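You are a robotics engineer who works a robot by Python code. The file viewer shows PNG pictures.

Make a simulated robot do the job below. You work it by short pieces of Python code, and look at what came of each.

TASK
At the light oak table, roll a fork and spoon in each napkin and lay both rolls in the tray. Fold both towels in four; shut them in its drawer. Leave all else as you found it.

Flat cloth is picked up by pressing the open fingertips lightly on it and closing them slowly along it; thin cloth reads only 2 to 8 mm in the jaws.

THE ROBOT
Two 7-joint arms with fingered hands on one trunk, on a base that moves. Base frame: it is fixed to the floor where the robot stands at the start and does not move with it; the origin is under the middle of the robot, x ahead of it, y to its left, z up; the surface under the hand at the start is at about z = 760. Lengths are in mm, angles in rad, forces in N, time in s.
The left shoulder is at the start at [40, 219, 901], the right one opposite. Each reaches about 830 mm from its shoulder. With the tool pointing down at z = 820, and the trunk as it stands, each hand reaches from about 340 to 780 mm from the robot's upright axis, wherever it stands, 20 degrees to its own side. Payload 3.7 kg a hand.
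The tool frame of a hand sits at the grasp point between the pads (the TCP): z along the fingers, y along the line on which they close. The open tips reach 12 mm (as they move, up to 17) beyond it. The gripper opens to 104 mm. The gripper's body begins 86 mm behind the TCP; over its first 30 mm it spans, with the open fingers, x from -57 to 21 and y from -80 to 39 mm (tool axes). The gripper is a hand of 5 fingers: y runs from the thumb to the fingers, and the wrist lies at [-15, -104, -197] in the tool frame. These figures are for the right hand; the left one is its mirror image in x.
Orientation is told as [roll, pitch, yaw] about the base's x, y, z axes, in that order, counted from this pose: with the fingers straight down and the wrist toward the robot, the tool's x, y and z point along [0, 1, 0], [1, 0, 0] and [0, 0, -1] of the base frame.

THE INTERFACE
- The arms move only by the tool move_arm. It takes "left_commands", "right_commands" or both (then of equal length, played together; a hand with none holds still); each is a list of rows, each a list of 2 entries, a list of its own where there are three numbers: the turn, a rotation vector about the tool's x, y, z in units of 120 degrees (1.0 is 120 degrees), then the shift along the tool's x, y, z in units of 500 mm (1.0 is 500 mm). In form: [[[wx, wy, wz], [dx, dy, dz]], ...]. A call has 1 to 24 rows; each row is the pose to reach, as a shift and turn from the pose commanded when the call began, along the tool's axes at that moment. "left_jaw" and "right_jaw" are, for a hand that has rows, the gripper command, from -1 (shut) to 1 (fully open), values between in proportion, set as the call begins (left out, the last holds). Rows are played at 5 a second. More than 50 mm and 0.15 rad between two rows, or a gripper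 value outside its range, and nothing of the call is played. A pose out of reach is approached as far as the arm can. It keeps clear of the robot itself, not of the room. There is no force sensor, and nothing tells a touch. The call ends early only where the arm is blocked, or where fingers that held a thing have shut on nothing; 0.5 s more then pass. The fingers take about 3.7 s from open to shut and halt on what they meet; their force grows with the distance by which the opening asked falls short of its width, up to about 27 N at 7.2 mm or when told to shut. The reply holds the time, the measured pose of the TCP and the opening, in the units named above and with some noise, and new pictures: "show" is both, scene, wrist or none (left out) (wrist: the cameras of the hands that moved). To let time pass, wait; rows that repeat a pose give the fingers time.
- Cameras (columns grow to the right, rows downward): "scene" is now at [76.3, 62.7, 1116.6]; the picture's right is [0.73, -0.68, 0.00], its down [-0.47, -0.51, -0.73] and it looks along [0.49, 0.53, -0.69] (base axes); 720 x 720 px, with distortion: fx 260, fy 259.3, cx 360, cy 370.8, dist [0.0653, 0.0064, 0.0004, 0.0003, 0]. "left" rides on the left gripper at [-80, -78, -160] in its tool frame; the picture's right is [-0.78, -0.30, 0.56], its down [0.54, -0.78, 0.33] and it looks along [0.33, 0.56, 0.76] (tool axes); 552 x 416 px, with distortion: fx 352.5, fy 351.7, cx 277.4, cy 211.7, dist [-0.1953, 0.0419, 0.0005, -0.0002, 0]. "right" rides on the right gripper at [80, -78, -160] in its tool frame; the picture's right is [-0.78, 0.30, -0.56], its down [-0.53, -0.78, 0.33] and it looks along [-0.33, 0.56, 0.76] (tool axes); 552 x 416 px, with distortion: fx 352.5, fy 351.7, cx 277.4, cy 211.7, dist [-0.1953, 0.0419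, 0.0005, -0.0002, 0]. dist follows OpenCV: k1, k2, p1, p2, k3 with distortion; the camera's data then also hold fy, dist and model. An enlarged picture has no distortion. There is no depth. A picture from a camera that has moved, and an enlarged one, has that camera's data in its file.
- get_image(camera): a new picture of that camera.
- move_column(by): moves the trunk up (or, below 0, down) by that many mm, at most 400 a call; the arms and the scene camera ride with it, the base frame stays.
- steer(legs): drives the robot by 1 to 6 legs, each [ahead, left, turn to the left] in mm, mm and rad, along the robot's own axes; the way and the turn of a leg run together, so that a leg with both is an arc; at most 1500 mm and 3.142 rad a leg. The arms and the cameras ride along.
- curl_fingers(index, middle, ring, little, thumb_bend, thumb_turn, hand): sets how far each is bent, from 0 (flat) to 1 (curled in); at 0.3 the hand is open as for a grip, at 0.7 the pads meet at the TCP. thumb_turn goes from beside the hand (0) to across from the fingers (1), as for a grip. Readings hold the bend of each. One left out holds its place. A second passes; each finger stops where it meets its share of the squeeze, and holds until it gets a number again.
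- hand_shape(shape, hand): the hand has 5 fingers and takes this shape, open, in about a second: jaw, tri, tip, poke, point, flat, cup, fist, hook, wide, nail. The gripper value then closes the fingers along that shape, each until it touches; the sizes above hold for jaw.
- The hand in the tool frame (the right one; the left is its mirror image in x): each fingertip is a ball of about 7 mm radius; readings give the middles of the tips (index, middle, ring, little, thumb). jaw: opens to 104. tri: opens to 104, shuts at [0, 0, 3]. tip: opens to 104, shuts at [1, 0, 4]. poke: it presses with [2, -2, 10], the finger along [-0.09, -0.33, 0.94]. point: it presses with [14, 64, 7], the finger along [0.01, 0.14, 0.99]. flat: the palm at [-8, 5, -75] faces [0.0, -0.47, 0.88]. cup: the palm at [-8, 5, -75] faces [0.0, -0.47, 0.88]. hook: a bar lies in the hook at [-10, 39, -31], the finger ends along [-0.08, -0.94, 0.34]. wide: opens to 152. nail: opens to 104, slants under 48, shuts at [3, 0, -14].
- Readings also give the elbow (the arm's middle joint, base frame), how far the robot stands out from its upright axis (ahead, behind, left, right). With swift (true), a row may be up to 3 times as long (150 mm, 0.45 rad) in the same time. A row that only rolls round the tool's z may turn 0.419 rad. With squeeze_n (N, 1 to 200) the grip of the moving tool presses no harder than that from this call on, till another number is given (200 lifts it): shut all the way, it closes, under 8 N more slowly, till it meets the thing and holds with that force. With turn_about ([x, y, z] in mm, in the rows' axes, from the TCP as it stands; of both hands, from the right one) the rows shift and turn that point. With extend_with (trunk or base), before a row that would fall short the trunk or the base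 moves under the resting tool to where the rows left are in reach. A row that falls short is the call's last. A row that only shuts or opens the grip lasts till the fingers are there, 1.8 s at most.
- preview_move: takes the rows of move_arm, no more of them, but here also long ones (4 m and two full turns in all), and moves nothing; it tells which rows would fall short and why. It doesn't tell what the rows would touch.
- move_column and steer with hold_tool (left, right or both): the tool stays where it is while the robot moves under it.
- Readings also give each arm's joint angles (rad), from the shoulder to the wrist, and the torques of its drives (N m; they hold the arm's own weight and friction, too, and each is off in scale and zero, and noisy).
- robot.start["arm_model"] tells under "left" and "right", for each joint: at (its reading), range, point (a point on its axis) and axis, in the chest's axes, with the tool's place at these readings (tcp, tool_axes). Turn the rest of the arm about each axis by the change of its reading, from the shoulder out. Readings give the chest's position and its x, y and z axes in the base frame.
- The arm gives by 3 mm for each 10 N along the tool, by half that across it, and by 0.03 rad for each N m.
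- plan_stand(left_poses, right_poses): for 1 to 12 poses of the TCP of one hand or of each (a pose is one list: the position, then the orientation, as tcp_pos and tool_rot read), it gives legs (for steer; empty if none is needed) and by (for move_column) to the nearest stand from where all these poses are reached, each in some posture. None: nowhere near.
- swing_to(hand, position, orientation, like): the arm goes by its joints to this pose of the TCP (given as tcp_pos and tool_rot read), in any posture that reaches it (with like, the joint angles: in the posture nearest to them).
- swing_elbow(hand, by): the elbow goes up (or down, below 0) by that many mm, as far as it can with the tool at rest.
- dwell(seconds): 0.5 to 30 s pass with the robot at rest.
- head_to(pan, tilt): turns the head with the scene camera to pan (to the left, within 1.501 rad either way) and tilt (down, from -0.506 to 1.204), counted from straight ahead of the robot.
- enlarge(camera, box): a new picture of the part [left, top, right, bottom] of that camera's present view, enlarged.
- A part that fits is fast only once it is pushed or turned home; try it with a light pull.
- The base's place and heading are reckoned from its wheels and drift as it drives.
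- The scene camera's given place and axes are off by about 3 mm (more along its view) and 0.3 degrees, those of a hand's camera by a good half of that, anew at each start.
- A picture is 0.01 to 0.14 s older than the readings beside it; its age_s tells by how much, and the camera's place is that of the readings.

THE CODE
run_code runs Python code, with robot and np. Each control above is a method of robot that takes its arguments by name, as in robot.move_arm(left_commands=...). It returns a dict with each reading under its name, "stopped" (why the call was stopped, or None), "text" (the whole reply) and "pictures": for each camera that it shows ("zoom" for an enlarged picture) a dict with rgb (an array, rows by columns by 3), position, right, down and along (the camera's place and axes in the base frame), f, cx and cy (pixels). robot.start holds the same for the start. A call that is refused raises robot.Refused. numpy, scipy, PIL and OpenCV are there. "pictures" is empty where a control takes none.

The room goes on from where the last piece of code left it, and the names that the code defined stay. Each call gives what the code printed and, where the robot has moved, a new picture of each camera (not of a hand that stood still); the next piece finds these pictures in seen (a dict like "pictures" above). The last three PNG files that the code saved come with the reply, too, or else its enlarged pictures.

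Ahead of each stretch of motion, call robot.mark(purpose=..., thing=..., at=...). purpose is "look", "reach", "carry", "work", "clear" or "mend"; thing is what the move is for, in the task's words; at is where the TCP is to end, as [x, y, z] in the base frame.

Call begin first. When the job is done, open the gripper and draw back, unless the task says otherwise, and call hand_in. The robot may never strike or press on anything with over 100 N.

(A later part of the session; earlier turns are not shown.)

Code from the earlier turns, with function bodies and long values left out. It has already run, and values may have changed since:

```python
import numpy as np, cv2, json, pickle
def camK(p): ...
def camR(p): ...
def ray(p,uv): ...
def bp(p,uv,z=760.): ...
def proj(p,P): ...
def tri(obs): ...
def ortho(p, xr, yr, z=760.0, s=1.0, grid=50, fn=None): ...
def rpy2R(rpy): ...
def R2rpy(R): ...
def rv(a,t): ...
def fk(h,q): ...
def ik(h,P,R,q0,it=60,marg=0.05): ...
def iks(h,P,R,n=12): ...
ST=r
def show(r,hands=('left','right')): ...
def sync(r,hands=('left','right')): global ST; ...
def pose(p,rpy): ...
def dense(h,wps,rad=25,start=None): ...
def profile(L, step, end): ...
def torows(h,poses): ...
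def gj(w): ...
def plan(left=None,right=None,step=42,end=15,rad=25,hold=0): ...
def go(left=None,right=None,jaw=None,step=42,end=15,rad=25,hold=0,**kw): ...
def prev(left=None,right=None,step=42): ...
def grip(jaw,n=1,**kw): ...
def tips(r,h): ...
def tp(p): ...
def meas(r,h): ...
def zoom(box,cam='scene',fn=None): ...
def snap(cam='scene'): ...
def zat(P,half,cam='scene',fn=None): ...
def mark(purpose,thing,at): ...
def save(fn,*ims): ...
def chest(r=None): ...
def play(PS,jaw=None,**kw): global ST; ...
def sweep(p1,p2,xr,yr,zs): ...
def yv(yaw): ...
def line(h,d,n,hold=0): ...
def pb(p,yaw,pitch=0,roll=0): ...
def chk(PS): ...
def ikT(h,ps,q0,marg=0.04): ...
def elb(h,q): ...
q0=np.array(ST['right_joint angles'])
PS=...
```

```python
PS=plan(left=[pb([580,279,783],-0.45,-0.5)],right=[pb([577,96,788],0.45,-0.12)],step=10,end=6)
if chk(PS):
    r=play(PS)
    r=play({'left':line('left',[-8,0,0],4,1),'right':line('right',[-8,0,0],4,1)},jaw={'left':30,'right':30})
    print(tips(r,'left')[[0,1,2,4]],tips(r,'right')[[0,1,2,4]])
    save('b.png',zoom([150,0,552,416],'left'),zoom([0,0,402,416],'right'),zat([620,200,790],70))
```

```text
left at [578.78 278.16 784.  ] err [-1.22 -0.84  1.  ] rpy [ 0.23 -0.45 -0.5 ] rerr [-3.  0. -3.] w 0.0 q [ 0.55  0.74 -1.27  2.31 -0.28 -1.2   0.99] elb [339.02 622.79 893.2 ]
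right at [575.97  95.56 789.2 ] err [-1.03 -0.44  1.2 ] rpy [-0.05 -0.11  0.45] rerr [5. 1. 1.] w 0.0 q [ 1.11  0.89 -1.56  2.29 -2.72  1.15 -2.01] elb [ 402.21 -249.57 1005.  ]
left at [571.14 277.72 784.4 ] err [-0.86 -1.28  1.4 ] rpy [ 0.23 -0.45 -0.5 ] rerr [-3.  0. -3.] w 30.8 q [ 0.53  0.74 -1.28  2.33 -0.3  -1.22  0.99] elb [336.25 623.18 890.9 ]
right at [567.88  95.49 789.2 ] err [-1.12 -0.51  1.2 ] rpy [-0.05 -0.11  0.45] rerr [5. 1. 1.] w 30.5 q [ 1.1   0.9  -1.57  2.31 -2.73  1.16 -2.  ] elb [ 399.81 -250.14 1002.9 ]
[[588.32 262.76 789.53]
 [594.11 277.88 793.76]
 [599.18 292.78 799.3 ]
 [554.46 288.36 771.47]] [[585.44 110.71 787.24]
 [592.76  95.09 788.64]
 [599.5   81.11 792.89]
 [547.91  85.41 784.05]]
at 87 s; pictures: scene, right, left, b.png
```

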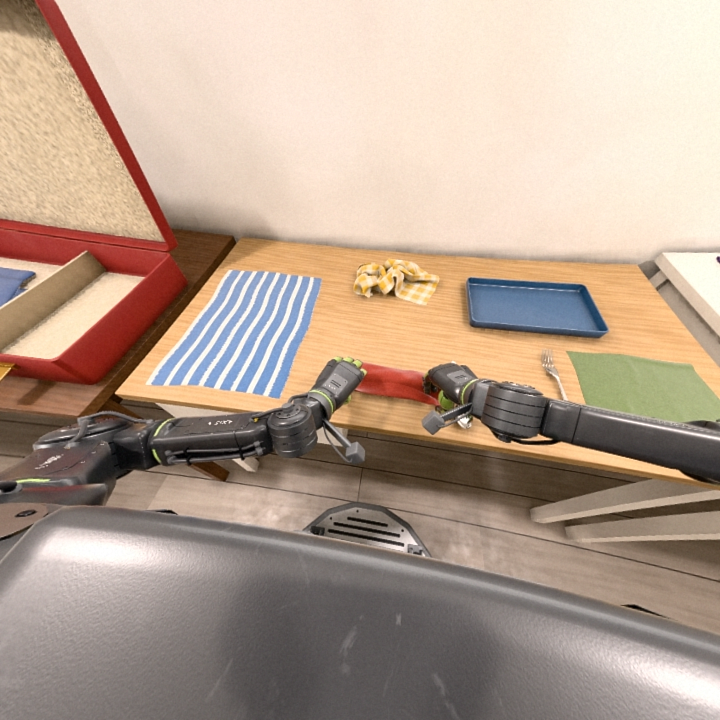

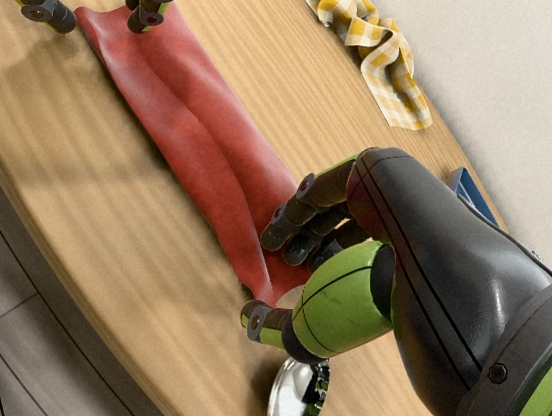

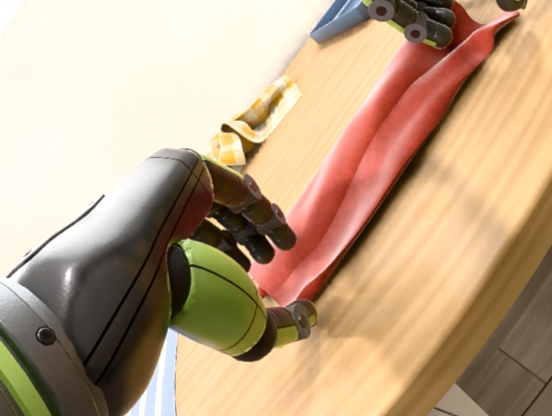

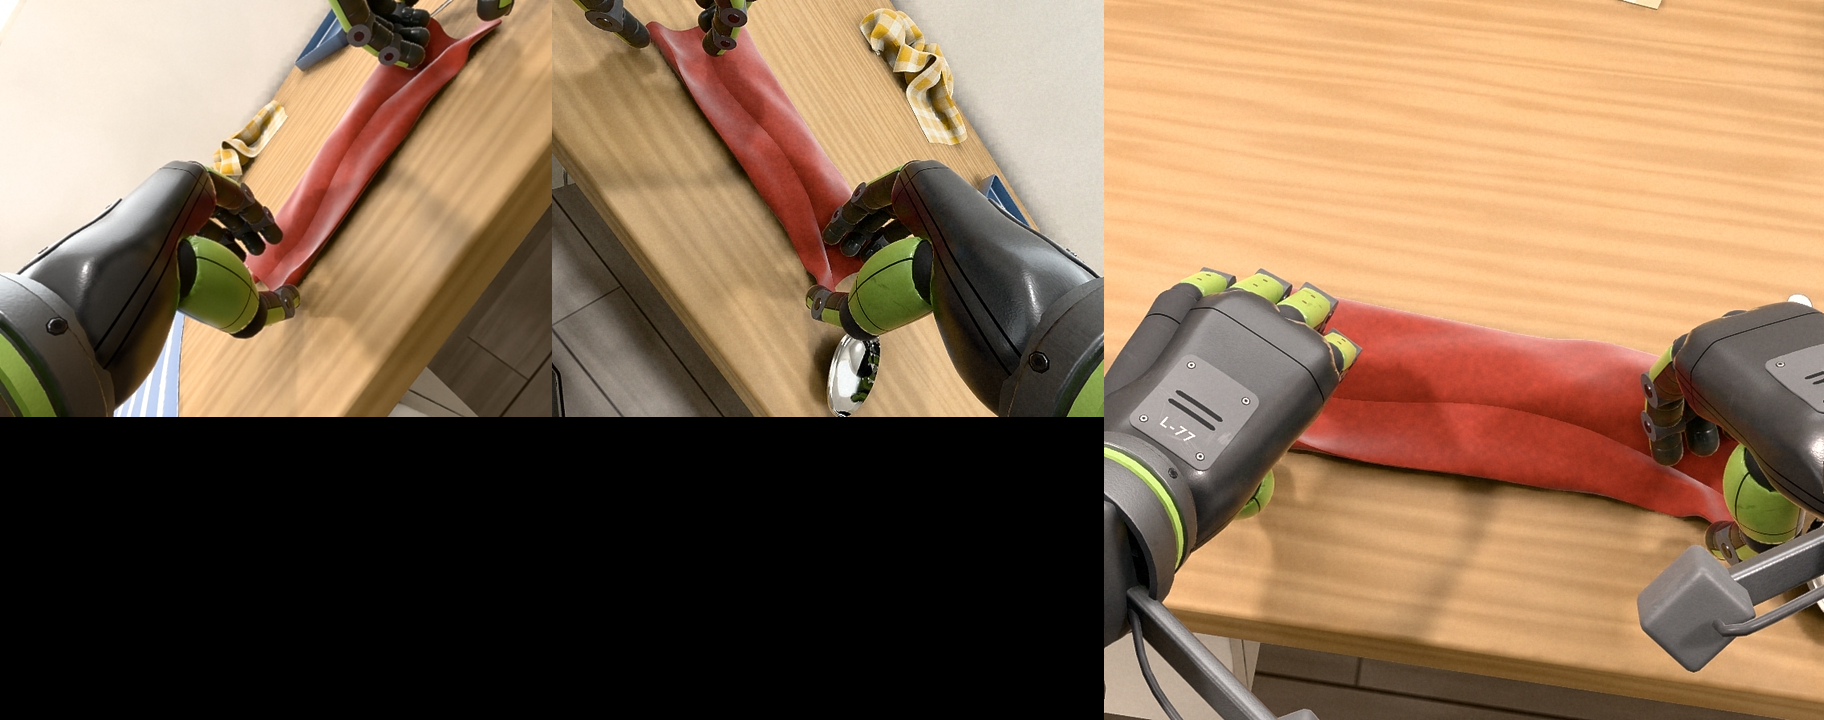

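```python
mark('work','the red napkin, smooth its last strip',[520,265,778])
PS=plan(left=[pb([580,265,790],-0.45,0.0),pb([578,262,779.5],-0.45,0.3)],right=[pb([575,100,792],0.45,0.1),pb([570,105,784],0.45,0.3)],step=32,end=12,rad=8)
if chk(PS):
    r=play(PS)
    print(tips(r,'left')[[0,1,2,4]],tips(r,'right')[[0,1,2,4]])
    PS=plan(left=[pb([555,262,778],-0.45,0.3),pb([520,262,777],-0.45,0.3)],right=[pb([550,105,782],0.45,0.3),pb([515,105,782],0.45,0.3)],step=12,end=10,rad=8)
    if chk(PS): r=play(PS)
    save('b.png',zoom([150,0,552,416],'left'),zoom([0,0,402,416],'right'),zat([600,200,770],70))
```

```text
left at [576.77 261.07 780.9 ] err [-1.23 -0.93  1.4 ] rpy [-0.13  0.27 -0.47] rerr [ 1.  2. -2.] w 30.8 q [ 0.86  0.56 -1.07  1.96  0.88 -1.48  0.75] elb [424.59 576.39 927.2 ]
right at [569.41 104.16 785.8 ] err [-0.59 -0.84  1.8 ] rpy [0.13 0.26 0.47] rerr [ 2. -6.  3.] w 30.5 q [ 1.24  0.79 -1.52  2.05 -2.08  1.17 -2.24] elb [ 433.7  -226.74 1024.  ]
[[592.38 246.13 772.03]
 [599.46 261.24 770.89]
 [607.   276.13 771.18]
 [555.9  271.73 783.97]] [[584.64 119.42 776.92]
 [591.97 103.83 775.31]
 [599.91  89.89 776.54]
 [549.09  94.   789.12]]
left at [519.06 261.43 779.  ] err [-0.94 -0.57  2.  ] rpy [-0.13  0.27 -0.47] rerr [ 0. -1. -0.] w 30.8 q [ 0.79  0.61 -1.09  2.17  0.81 -1.54  0.88] elb [405.09 589.24 917.1 ]
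right at [514.49 104.33 783.4 ] err [-0.51 -0.67  1.4 ] rpy [0.14 0.27 0.47] rerr [1. 3. 2.] w 31.1 q [ 1.19  0.84 -1.54  2.23 -2.17  1.22 -2.1 ] elb [ 419.58 -238.79 1017.9 ]
at 91 s; pictures: scene, right, left, b.png
```

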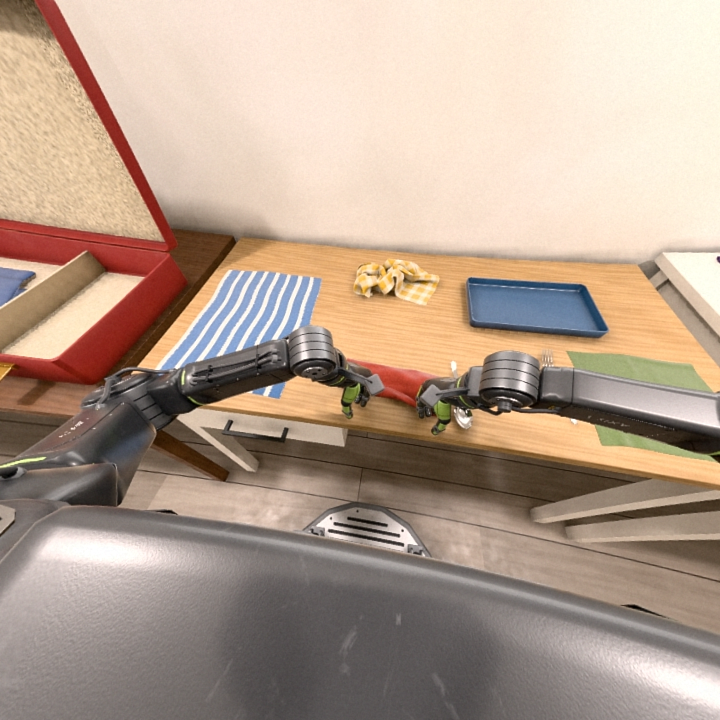

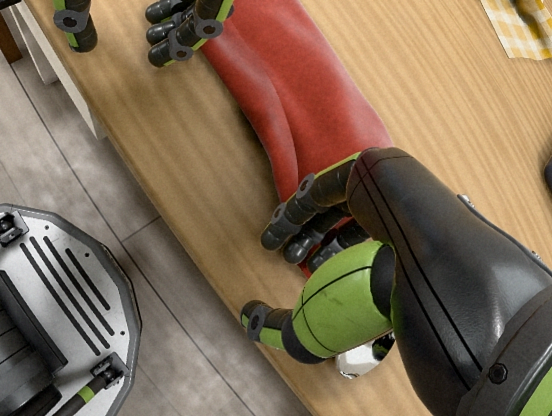

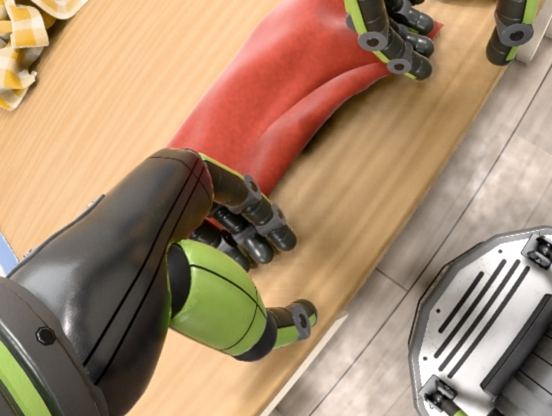

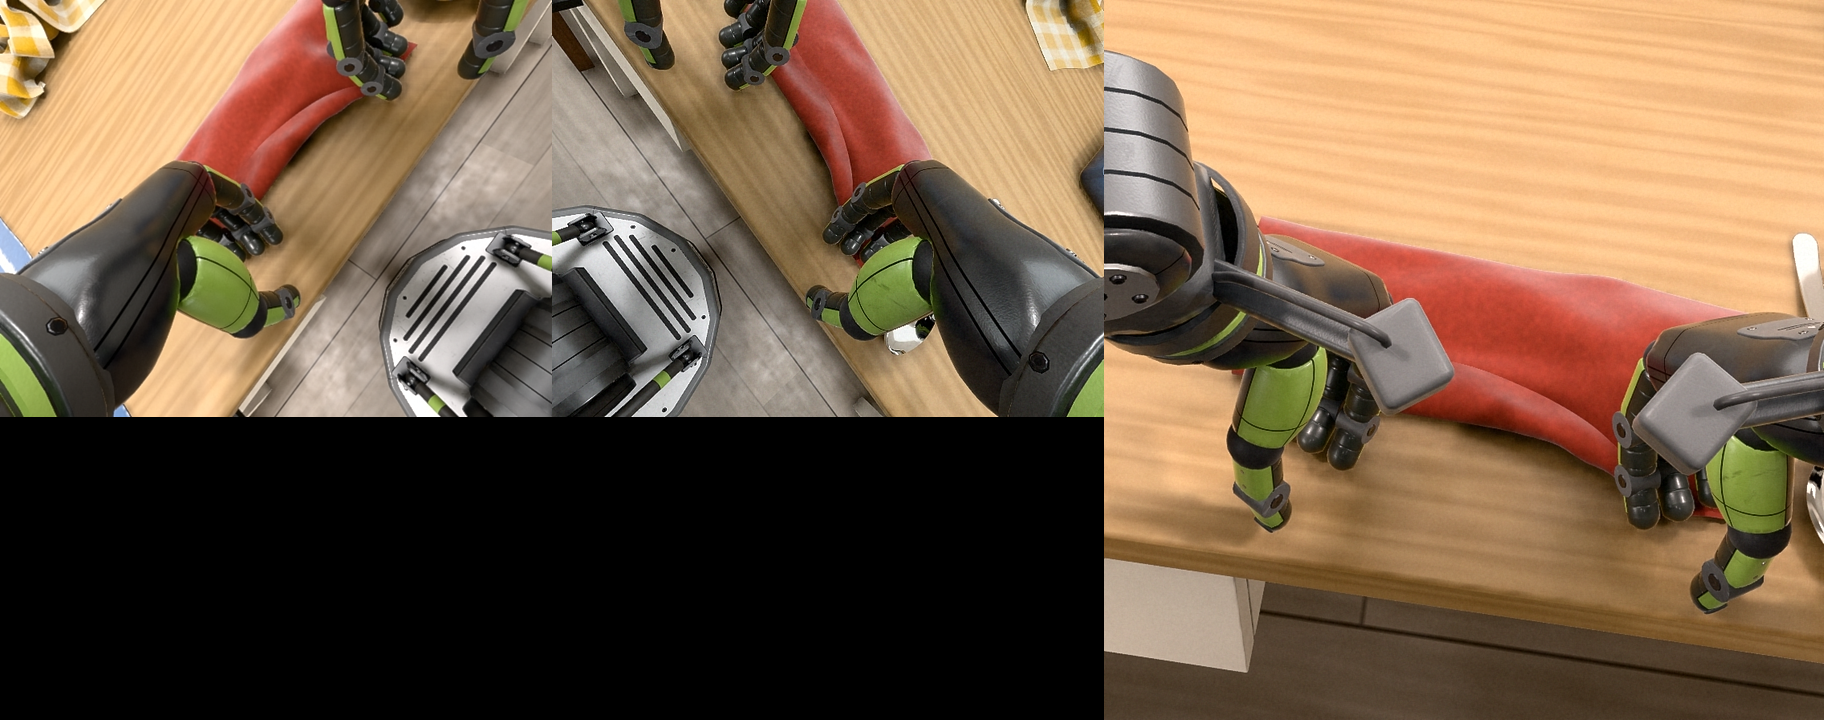

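```python
mark('clear','the red napkin',[560,330,850])
r=go(left=[pb([520,270,810],-0.45,0.2),pb([560,340,850],-0.6,0.0)],right=[pb([515,98,815],0.45,0.2),pb([560,0,880],0.5,0.0)],step=36,end=25,rad=25)
S5=zat([610,200,770],70)
save('a.png',S5,ortho(S5,(500,720),(40,360),765,2.6,20))
save('b.png',zoom([200,50,552,416],'left'),zoom([0,0,300,225],'right'))
```

```text
left at [558.67 338.96 851.6 ] err [-1.33 -1.04  1.6 ] rpy [-0.01  0.   -0.6 ] rerr [-5.  3.  3.] w 30.8 q [ 0.84  0.94 -0.94  2.33  0.91 -1.31  0.61] elb [362.9  669.71 976.7 ]
right at [558.89  -1.3  880.6 ] err [-1.11 -1.3   0.6 ] rpy [-0.   0.   0.5] rerr [-2.  1. -1.] w 31.1 q [ 1.33  1.27 -1.4   2.36 -2.05  1.06 -2.45] elb [ 319.25 -313.72 1077.1 ]
at 93 s; pictures: scene, right, left, a.png, b.png
```

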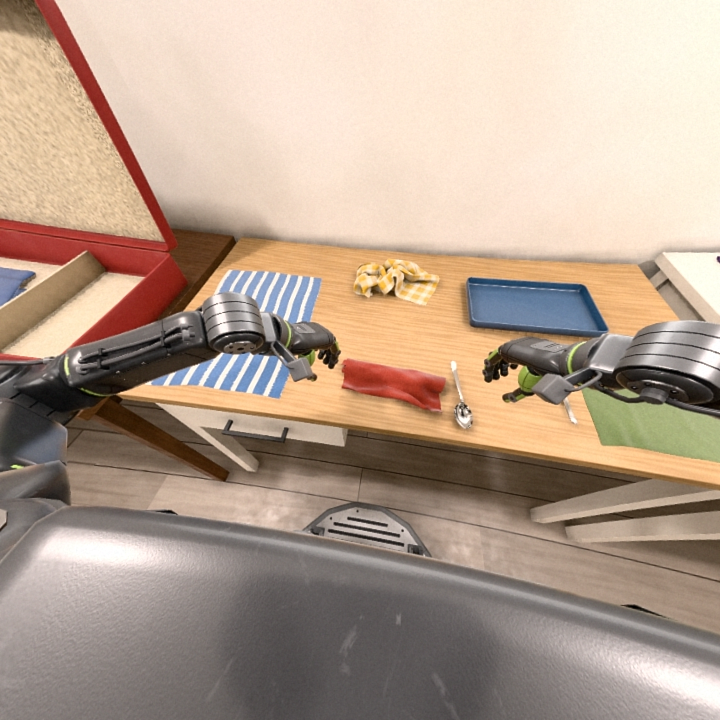

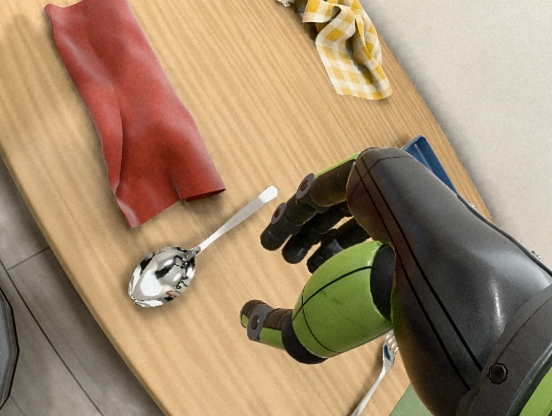

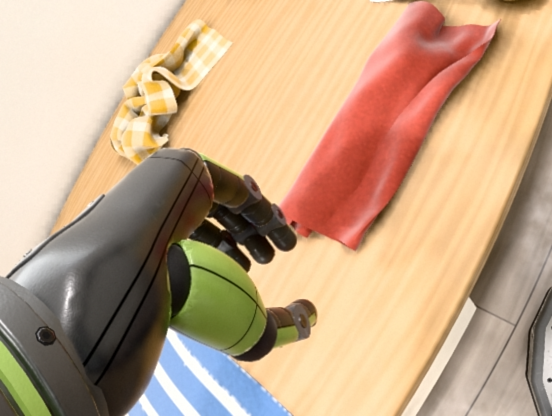

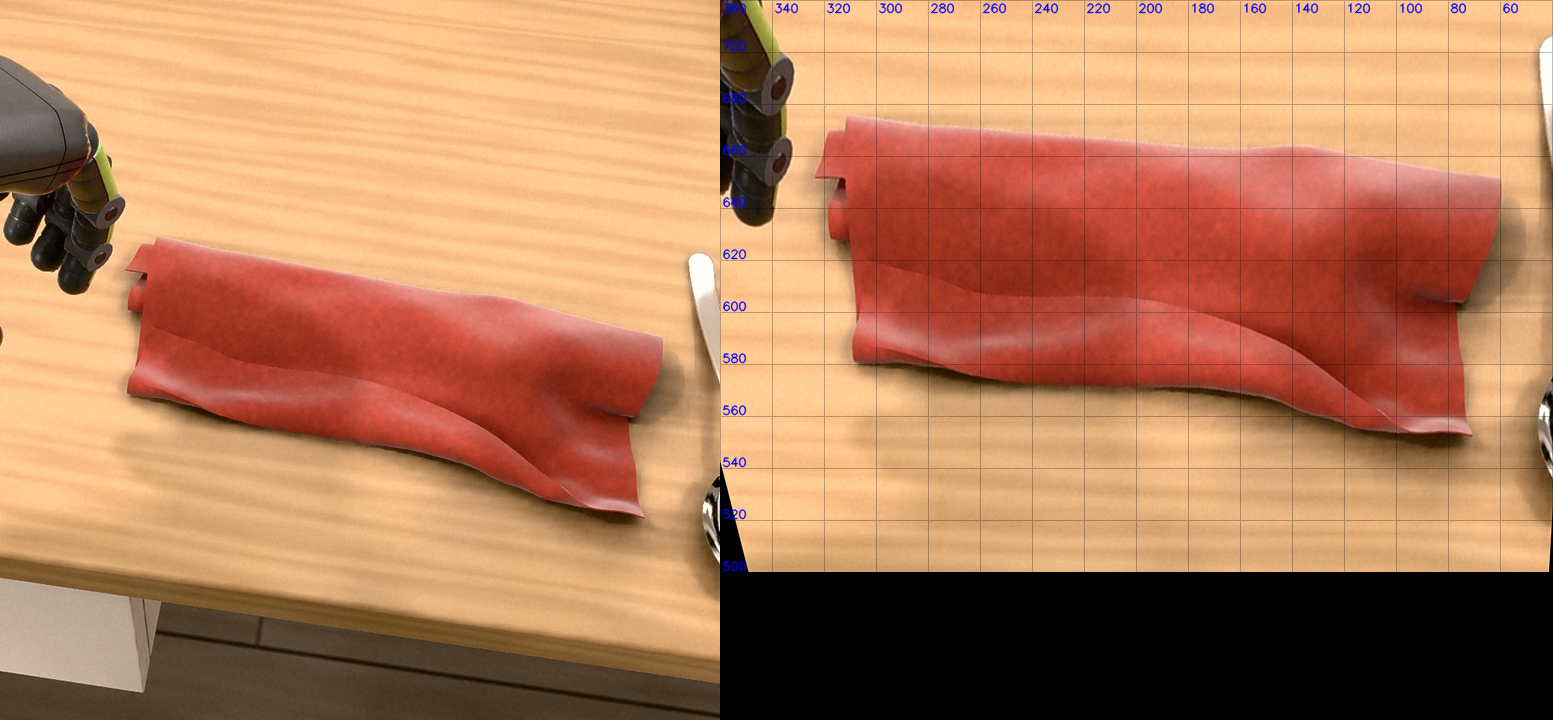

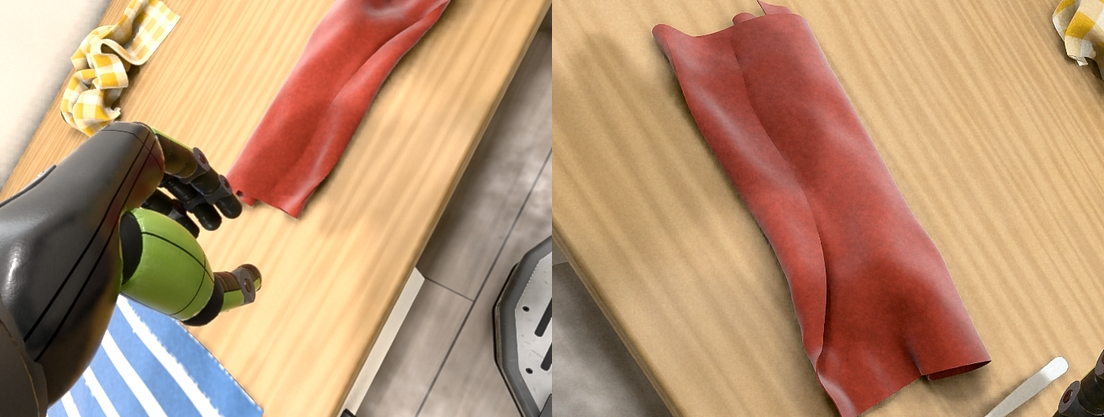

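```python
mark('reach','the red roll',[630,186,770])
PS=plan(left=[pose([625,200,835],[0,0,-0.15]),pose([630,186,808],[0,0,-0.095])],step=40,end=12)
if chk(PS):
    r=play(PS,jaw={'left':38})
    HL=snap('left');HR=snap('right')
    print(tips(r,'left'))
    save('a.png',ortho(HL,(520,700),(50,300),760,2.6,20),ortho(HL,(520,700),(50,300),775,2.6,20),zoom([0,0,240,180],'right'))
```

```text
left at [628.52 183.99 809.9 ] err [-1.48 -2.01  1.9 ] rpy [-0.   0.  -0.1] rerr [-2.  2. -3.] w 37.5 q [ 0.92  0.24 -1.17  1.88  0.38 -1.69  1.15] elb [459.7  481.56 917.1 ]
[[653.96 175.05 805.46]
 [655.79 192.66 805.62]
 [657.54 208.27 810.19]
 [661.9  223.74 821.86]
 [600.86 185.8  807.16]]
at 95 s; pictures: scene, left, a.png
```

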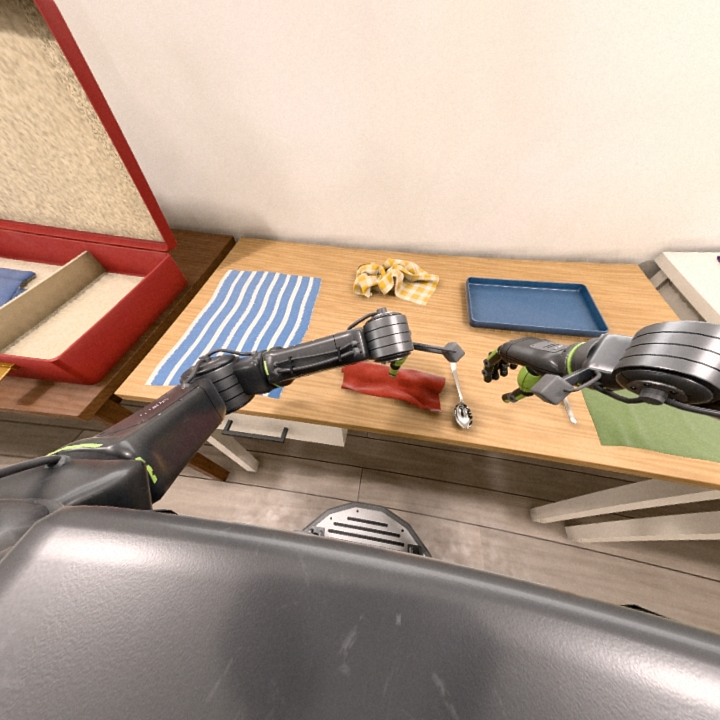

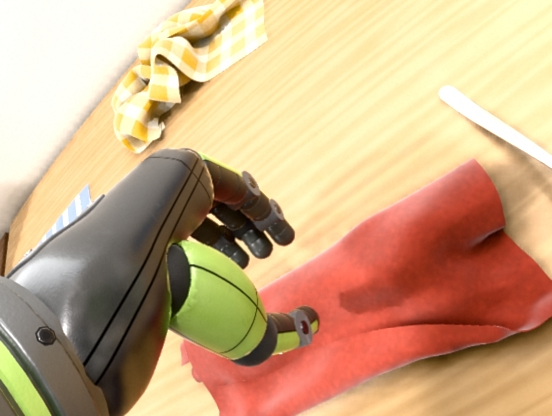

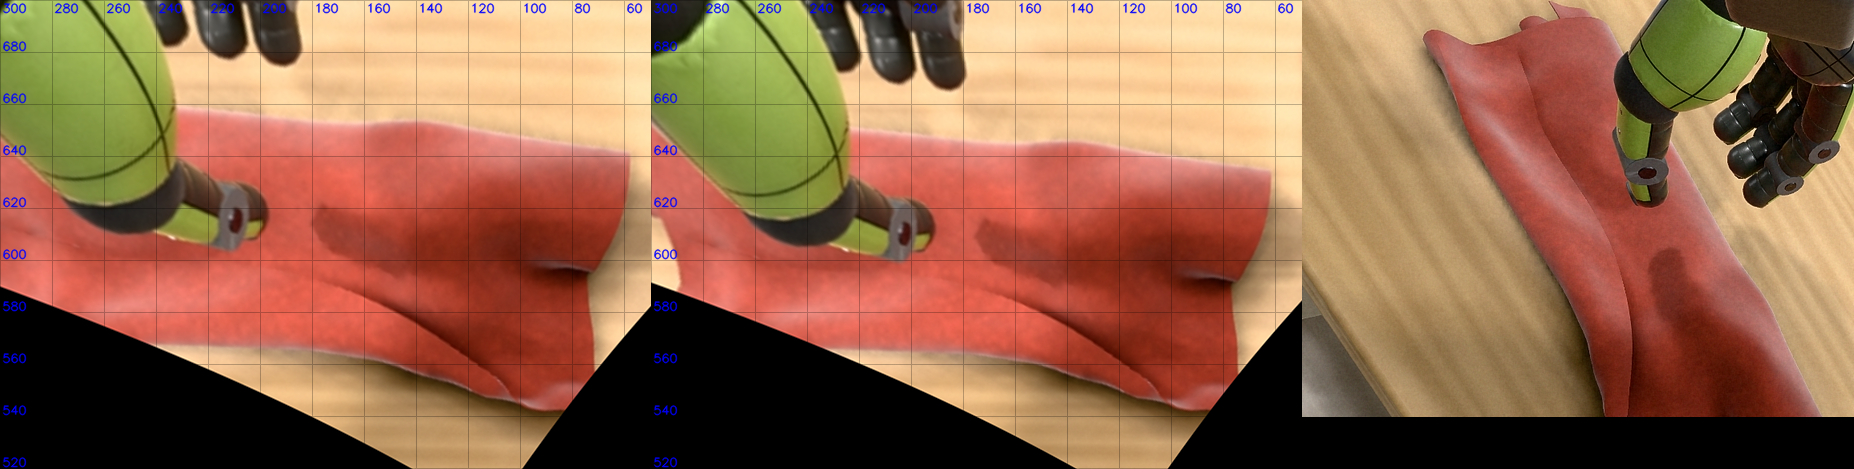

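```python
r=go(left=[pose([632,186,769],[0,0.03,-0.095])],step=16,end=4)
print(tips(r,'left'))
r=grip({'left':10},squeeze_n=15);print(r['left_fingertips'],r['left_bend'])
save('a.png',zoom([150,100,552,400],'left'),zoom([0,0,300,225],'right'),zat([610,200,770],70))
```

```text
left at [630.98 184.96 770.1 ] err [-1.02 -1.04  1.1 ] rpy [-0.    0.03 -0.1 ] rerr [-4. -2. -3.] w 37.5 q [ 0.87  0.26 -1.21  1.81  0.35 -1.6   1.15] elb [449.96 484.85 906.1 ]
[[656.3  176.02 764.99]
 [658.13 193.63 765.12]
 [660.   209.24 769.65]
 [664.66 224.7  781.2 ]
 [603.26 186.77 768.08]]
left at [630.98 184.96 770.3 ] err [-1.02 -1.04  1.3 ] rpy [-0.    0.03 -0.1 ] rerr [-4. -2. -3.] w 13.7 q [ 0.87  0.26 -1.21  1.81  0.35 -1.6   1.15] elb [450.31 485.92 906.  ]
[[-6.3, 10.8, 3.4], [11.1, 11.0, 2.0], [27.5, 10.9, 2.1], [43.4, 12.2, -12.8], [-1.5, -6.3, 0.2]] [0.68, 0.68, 0.67, 0.68, 0.65, 1.0]
at 98 s; pictures: scene, left, a.png
```

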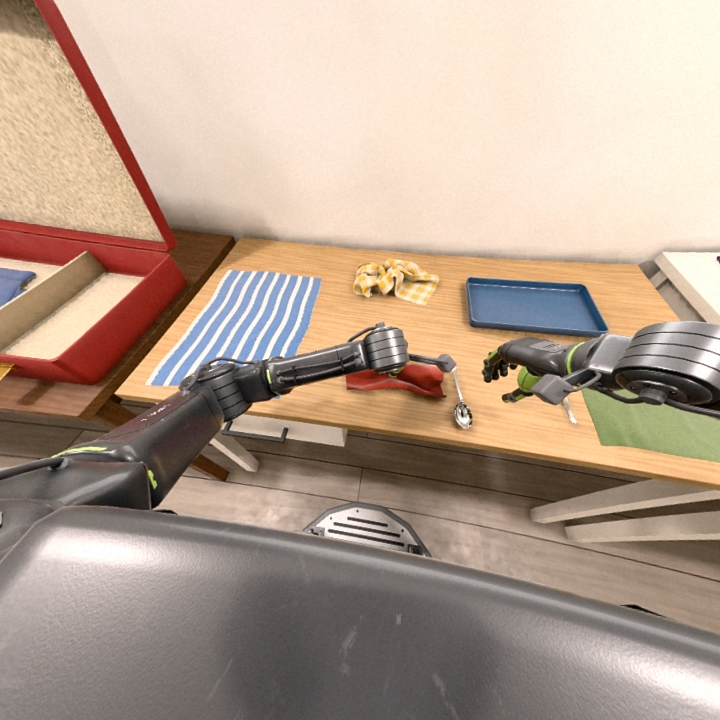

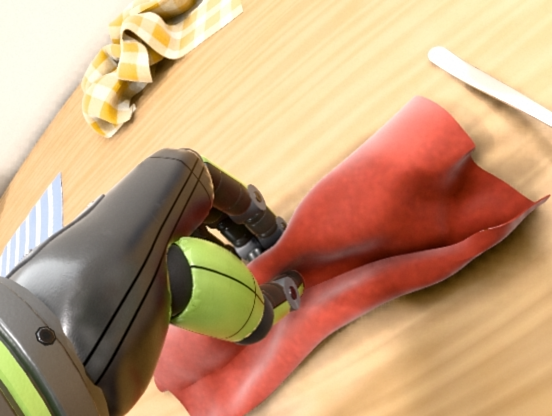

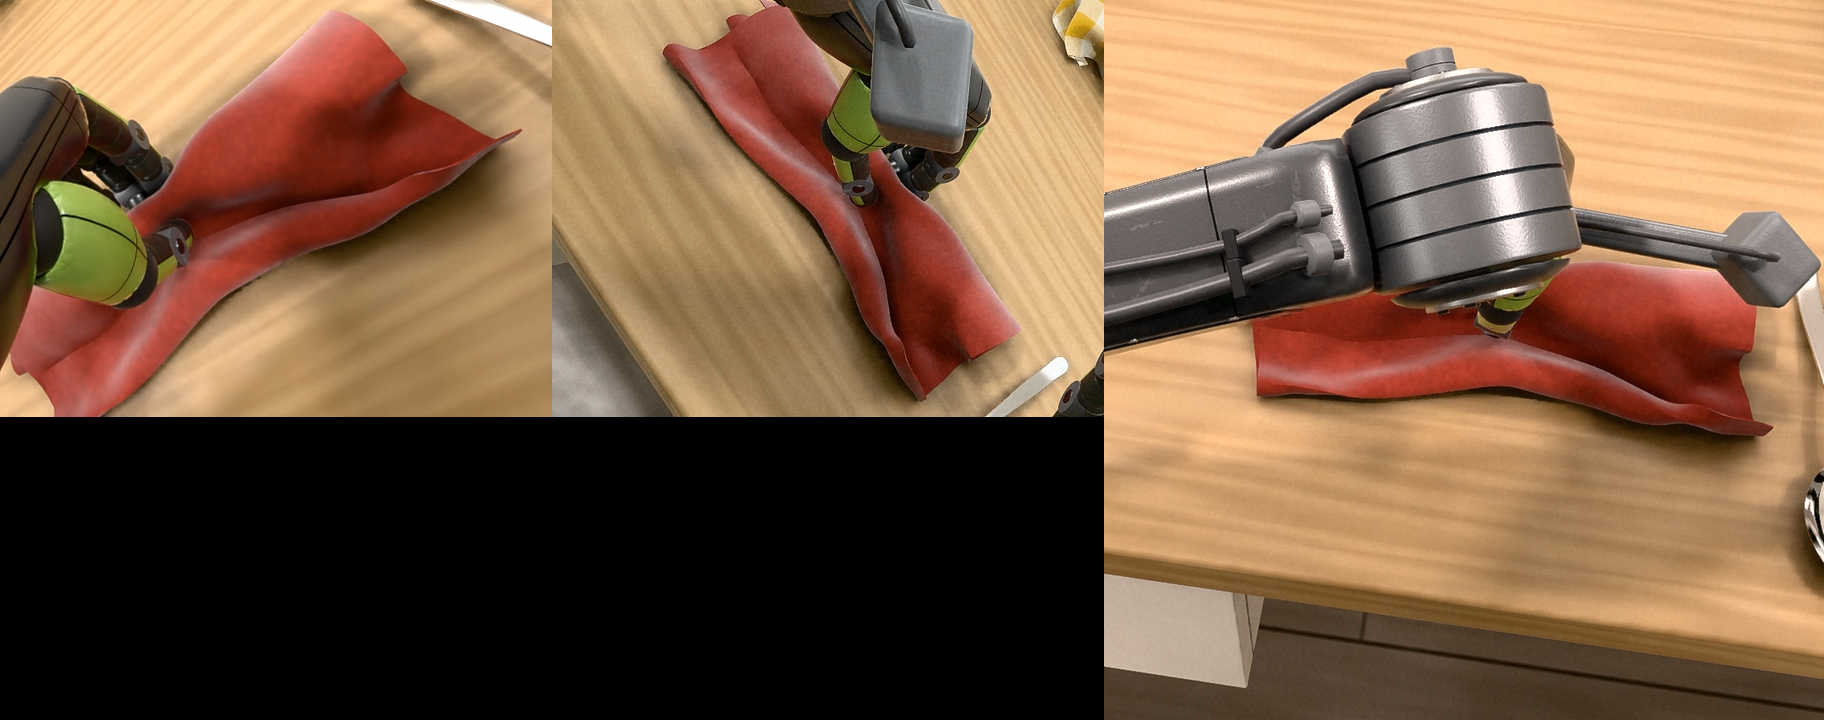

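```python
mark('carry','the red roll, to the tray',[632,186,860])
r=go(left=[pose([632,186,800],[0,0.03,-0.095])],step=10,end=10)
a=zoom([0,0,300,225],'right')
if r['left_gripper_width']>11: r=go(left=[pose([636,186,860],[0,0.0,-0.095])],step=20,end=12)
save('a.png',a,zoom([0,0,300,225],'right'),zoom([150,100,552,400],'left'));save('b.png',zat([620,200,830],80))
```

```text
left at [630.36 184.85 801.8 ] err [-1.64 -1.15  1.8 ] rpy [-0.    0.03 -0.1 ] rerr [-4. -4. -3.] w 8.7 q [ 0.91  0.25 -1.17  1.85  0.39 -1.67  1.14] elb [458.49 481.63 916.  ]
at 99 s; pictures: scene, left, a.png, b.png
```

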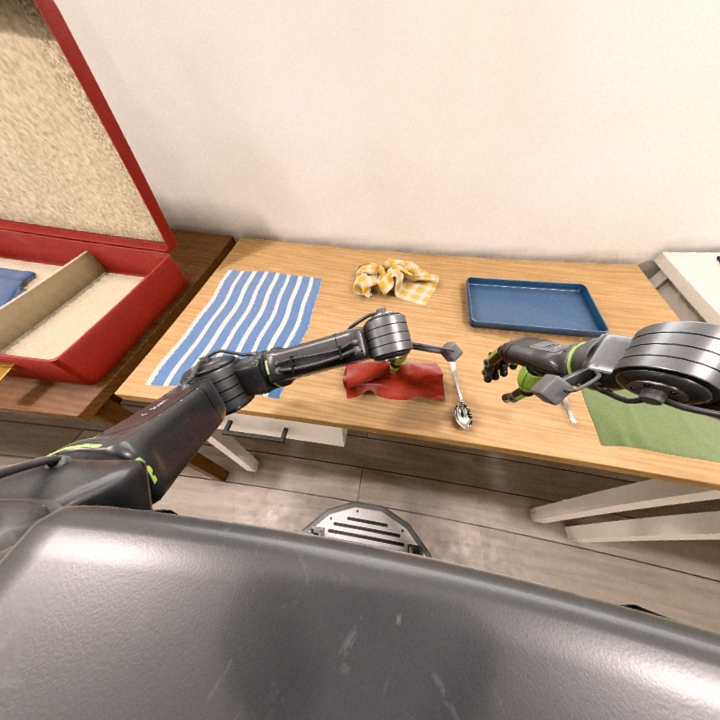

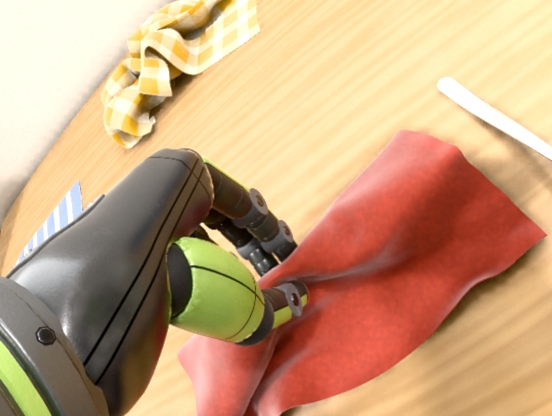

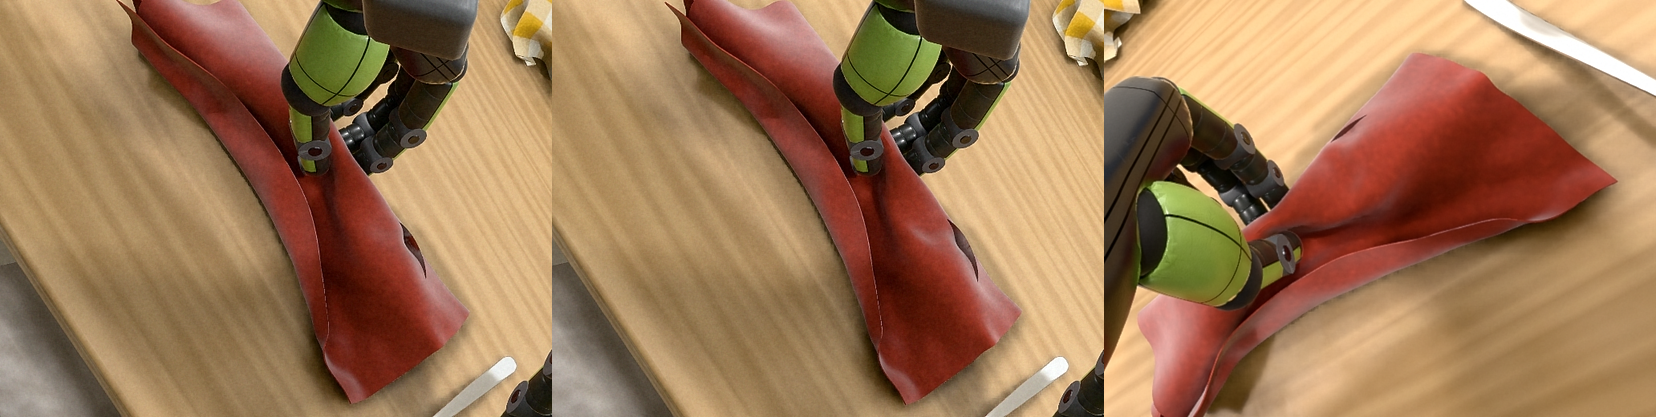

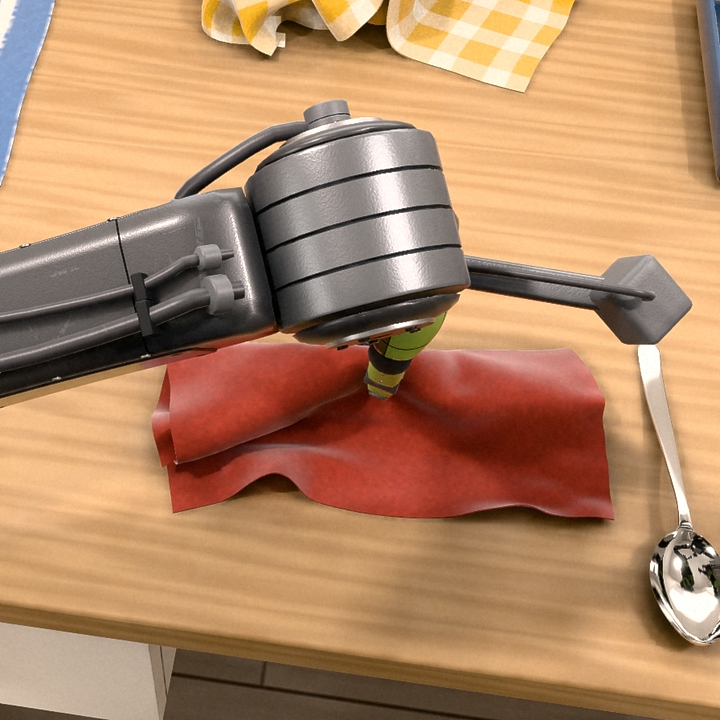

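```python
r=grip({'left':2},squeeze_n=12);print(r['left_fingertips'],r['left_bend'])
save('a.png',zoom([0,0,300,225],'right'),zoom([150,100,552,416],'left'),zat([620,200,790],70))
```

```text
left at [630.38 184.94 801.4 ] err [-1.62 -1.06  1.4 ] rpy [-0.    0.03 -0.1 ] rerr [-4. -2. -3.] w 7.3 q [ 0.91  0.25 -1.17  1.85  0.39 -1.67  1.14] elb [458.49 481.63 916.  ]
[[-5.8, 7.9, 4.0], [10.9, 8.6, 3.4], [27.9, 5.7, -0.8], [43.0, 8.2, -11.7], [0.5, -5.0, 0.4]] [0.7, 0.69, 0.7, 0.7, 0.68, 1.0]
at 100 s; pictures: scene, a.png
```

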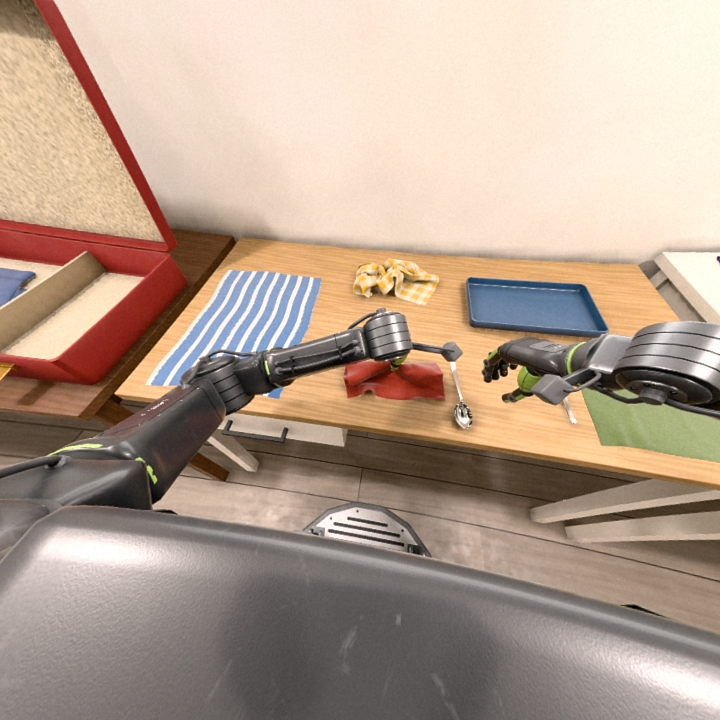

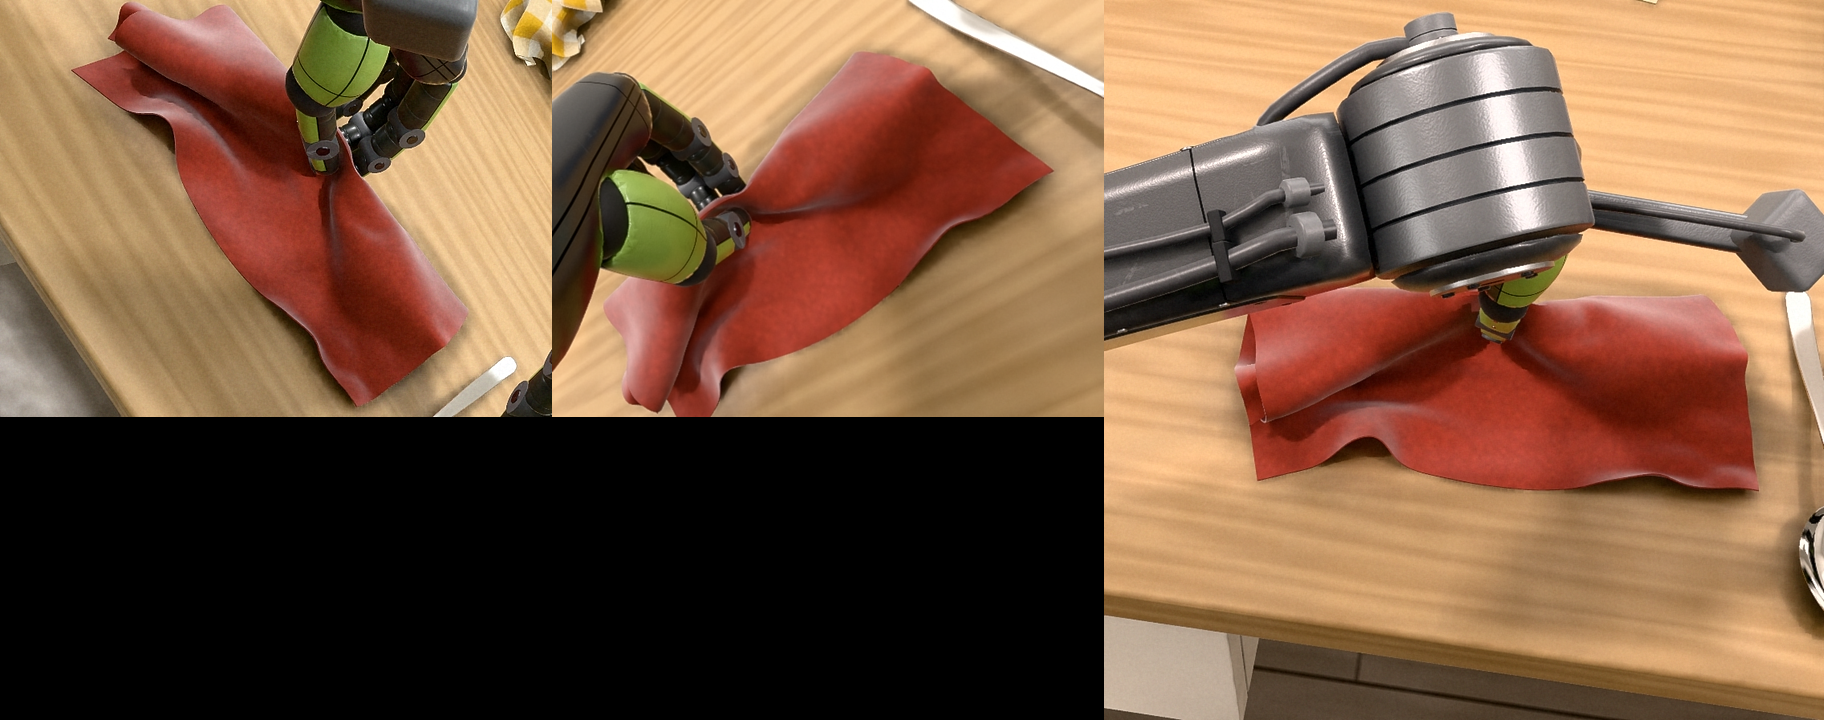

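```python
r=go(left=[pose([634,186,825],[0,0.0,-0.095])],step=8,end=8)
import time;time.sleep(1)
save('a.png',zoom([0,0,300,225],'right'),zoom([150,100,552,416],'left'),zat([620,200,790],70))
```

```text
left at [632.89 184.19 826.6 ] err [-1.11 -1.81  1.6 ] rpy [ 0.   0.  -0.1] rerr [ 2.  4. -3.] w 6.4 q [ 0.95  0.24 -1.14  1.88  0.4  -1.72  1.13] elb [465.34 478.65 925.2 ]
at 102 s; pictures: scene, left, a.png
```

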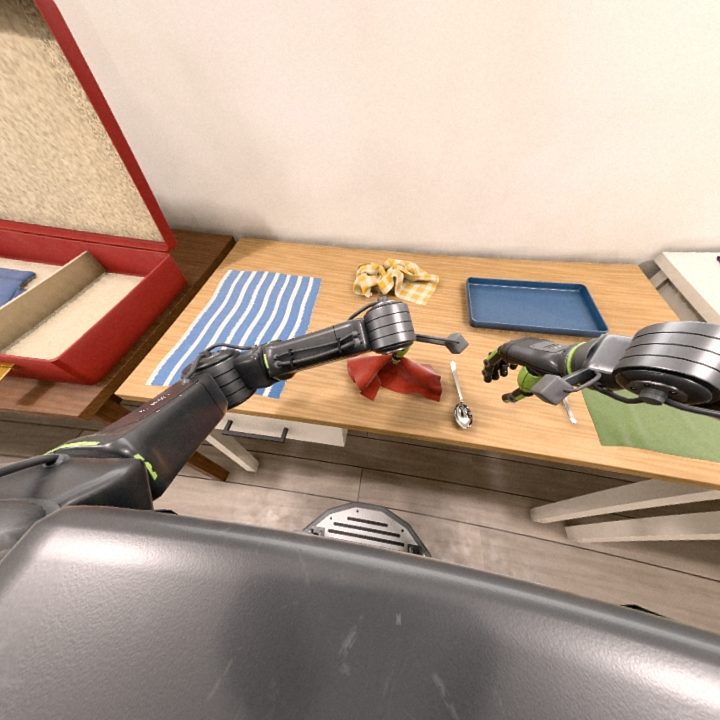

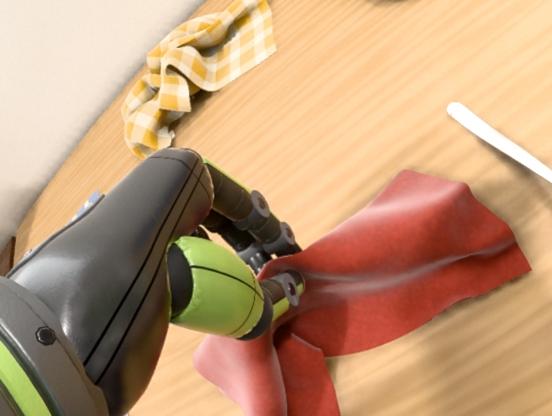

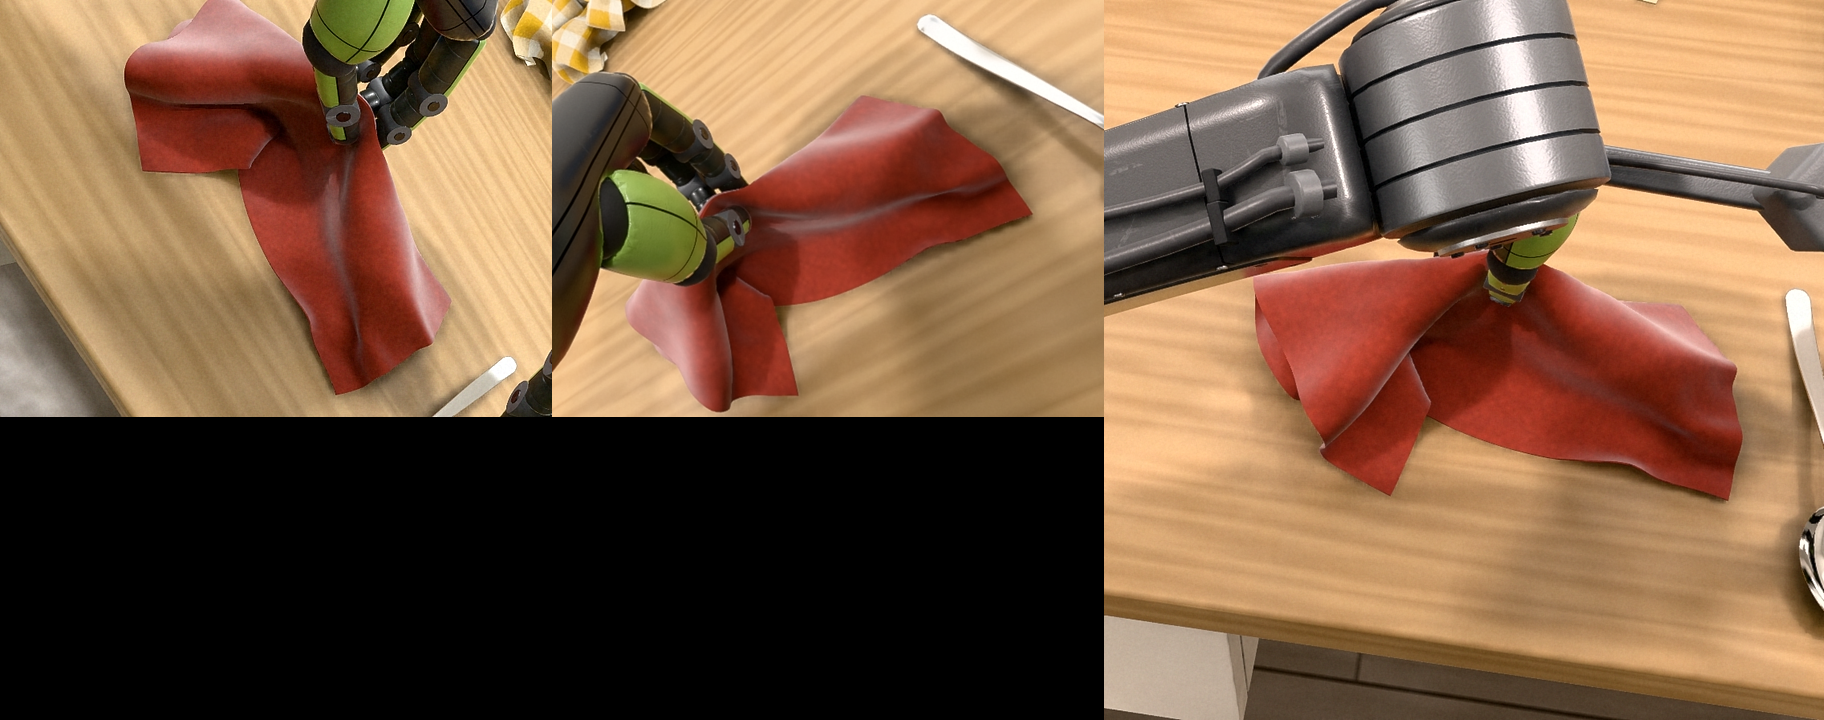

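```python
mark('mend','the red roll, set back to grip it better',[632,186,778])
r=go(left=[pose([632,186,778],[0,0.0,-0.095])],step=14,end=6)
r=grip({'left':40})
r=go(left=[pose([628,170,825],[0,0.0,-0.095])],step=24,end=15,jaw={'left':56})
HL=snap('left')
save('a.png',zoom([0,0,300,225],'right'),zoom([150,100,552,416],'left'),zat([620,200,790],70))
save('b.png',ortho(HL,(520,700),(50,330),770,2.6,20),ortho(snap('right'),(520,700),(50,330),774,2.6,20))
```

```text
left at [632.61 184.33 784.2 ] err [ 0.61 -1.67  6.2 ] rpy [-0.  -0.  -0.1] rerr [-4. -5. -3.] w 3.4 q [ 0.89  0.26 -1.21  1.84  0.34 -1.61  1.16] elb [453.17 485.41 910.  ]
left at [630.79 184.28 779.3 ] err [-1.21 -1.72  1.3 ] rpy [ 0.   0.  -0.1] rerr [ 0.  3. -5.] w 39.5 q [ 0.88  0.26 -1.21  1.83  0.34 -1.61  1.16] elb [452.29 485.64 908.8 ]
left at [627.03 168.35 826.1 ] err [-0.97 -1.65  1.1 ] rpy [ 0.   0.  -0.1] rerr [ 2.  3. -3.] w 54.9 q [ 0.95  0.19 -1.16  1.86  0.39 -1.74  1.15] elb [467.52 465.41 923.9 ]
at 106 s; pictures: scene, left, a.png, b.png
```

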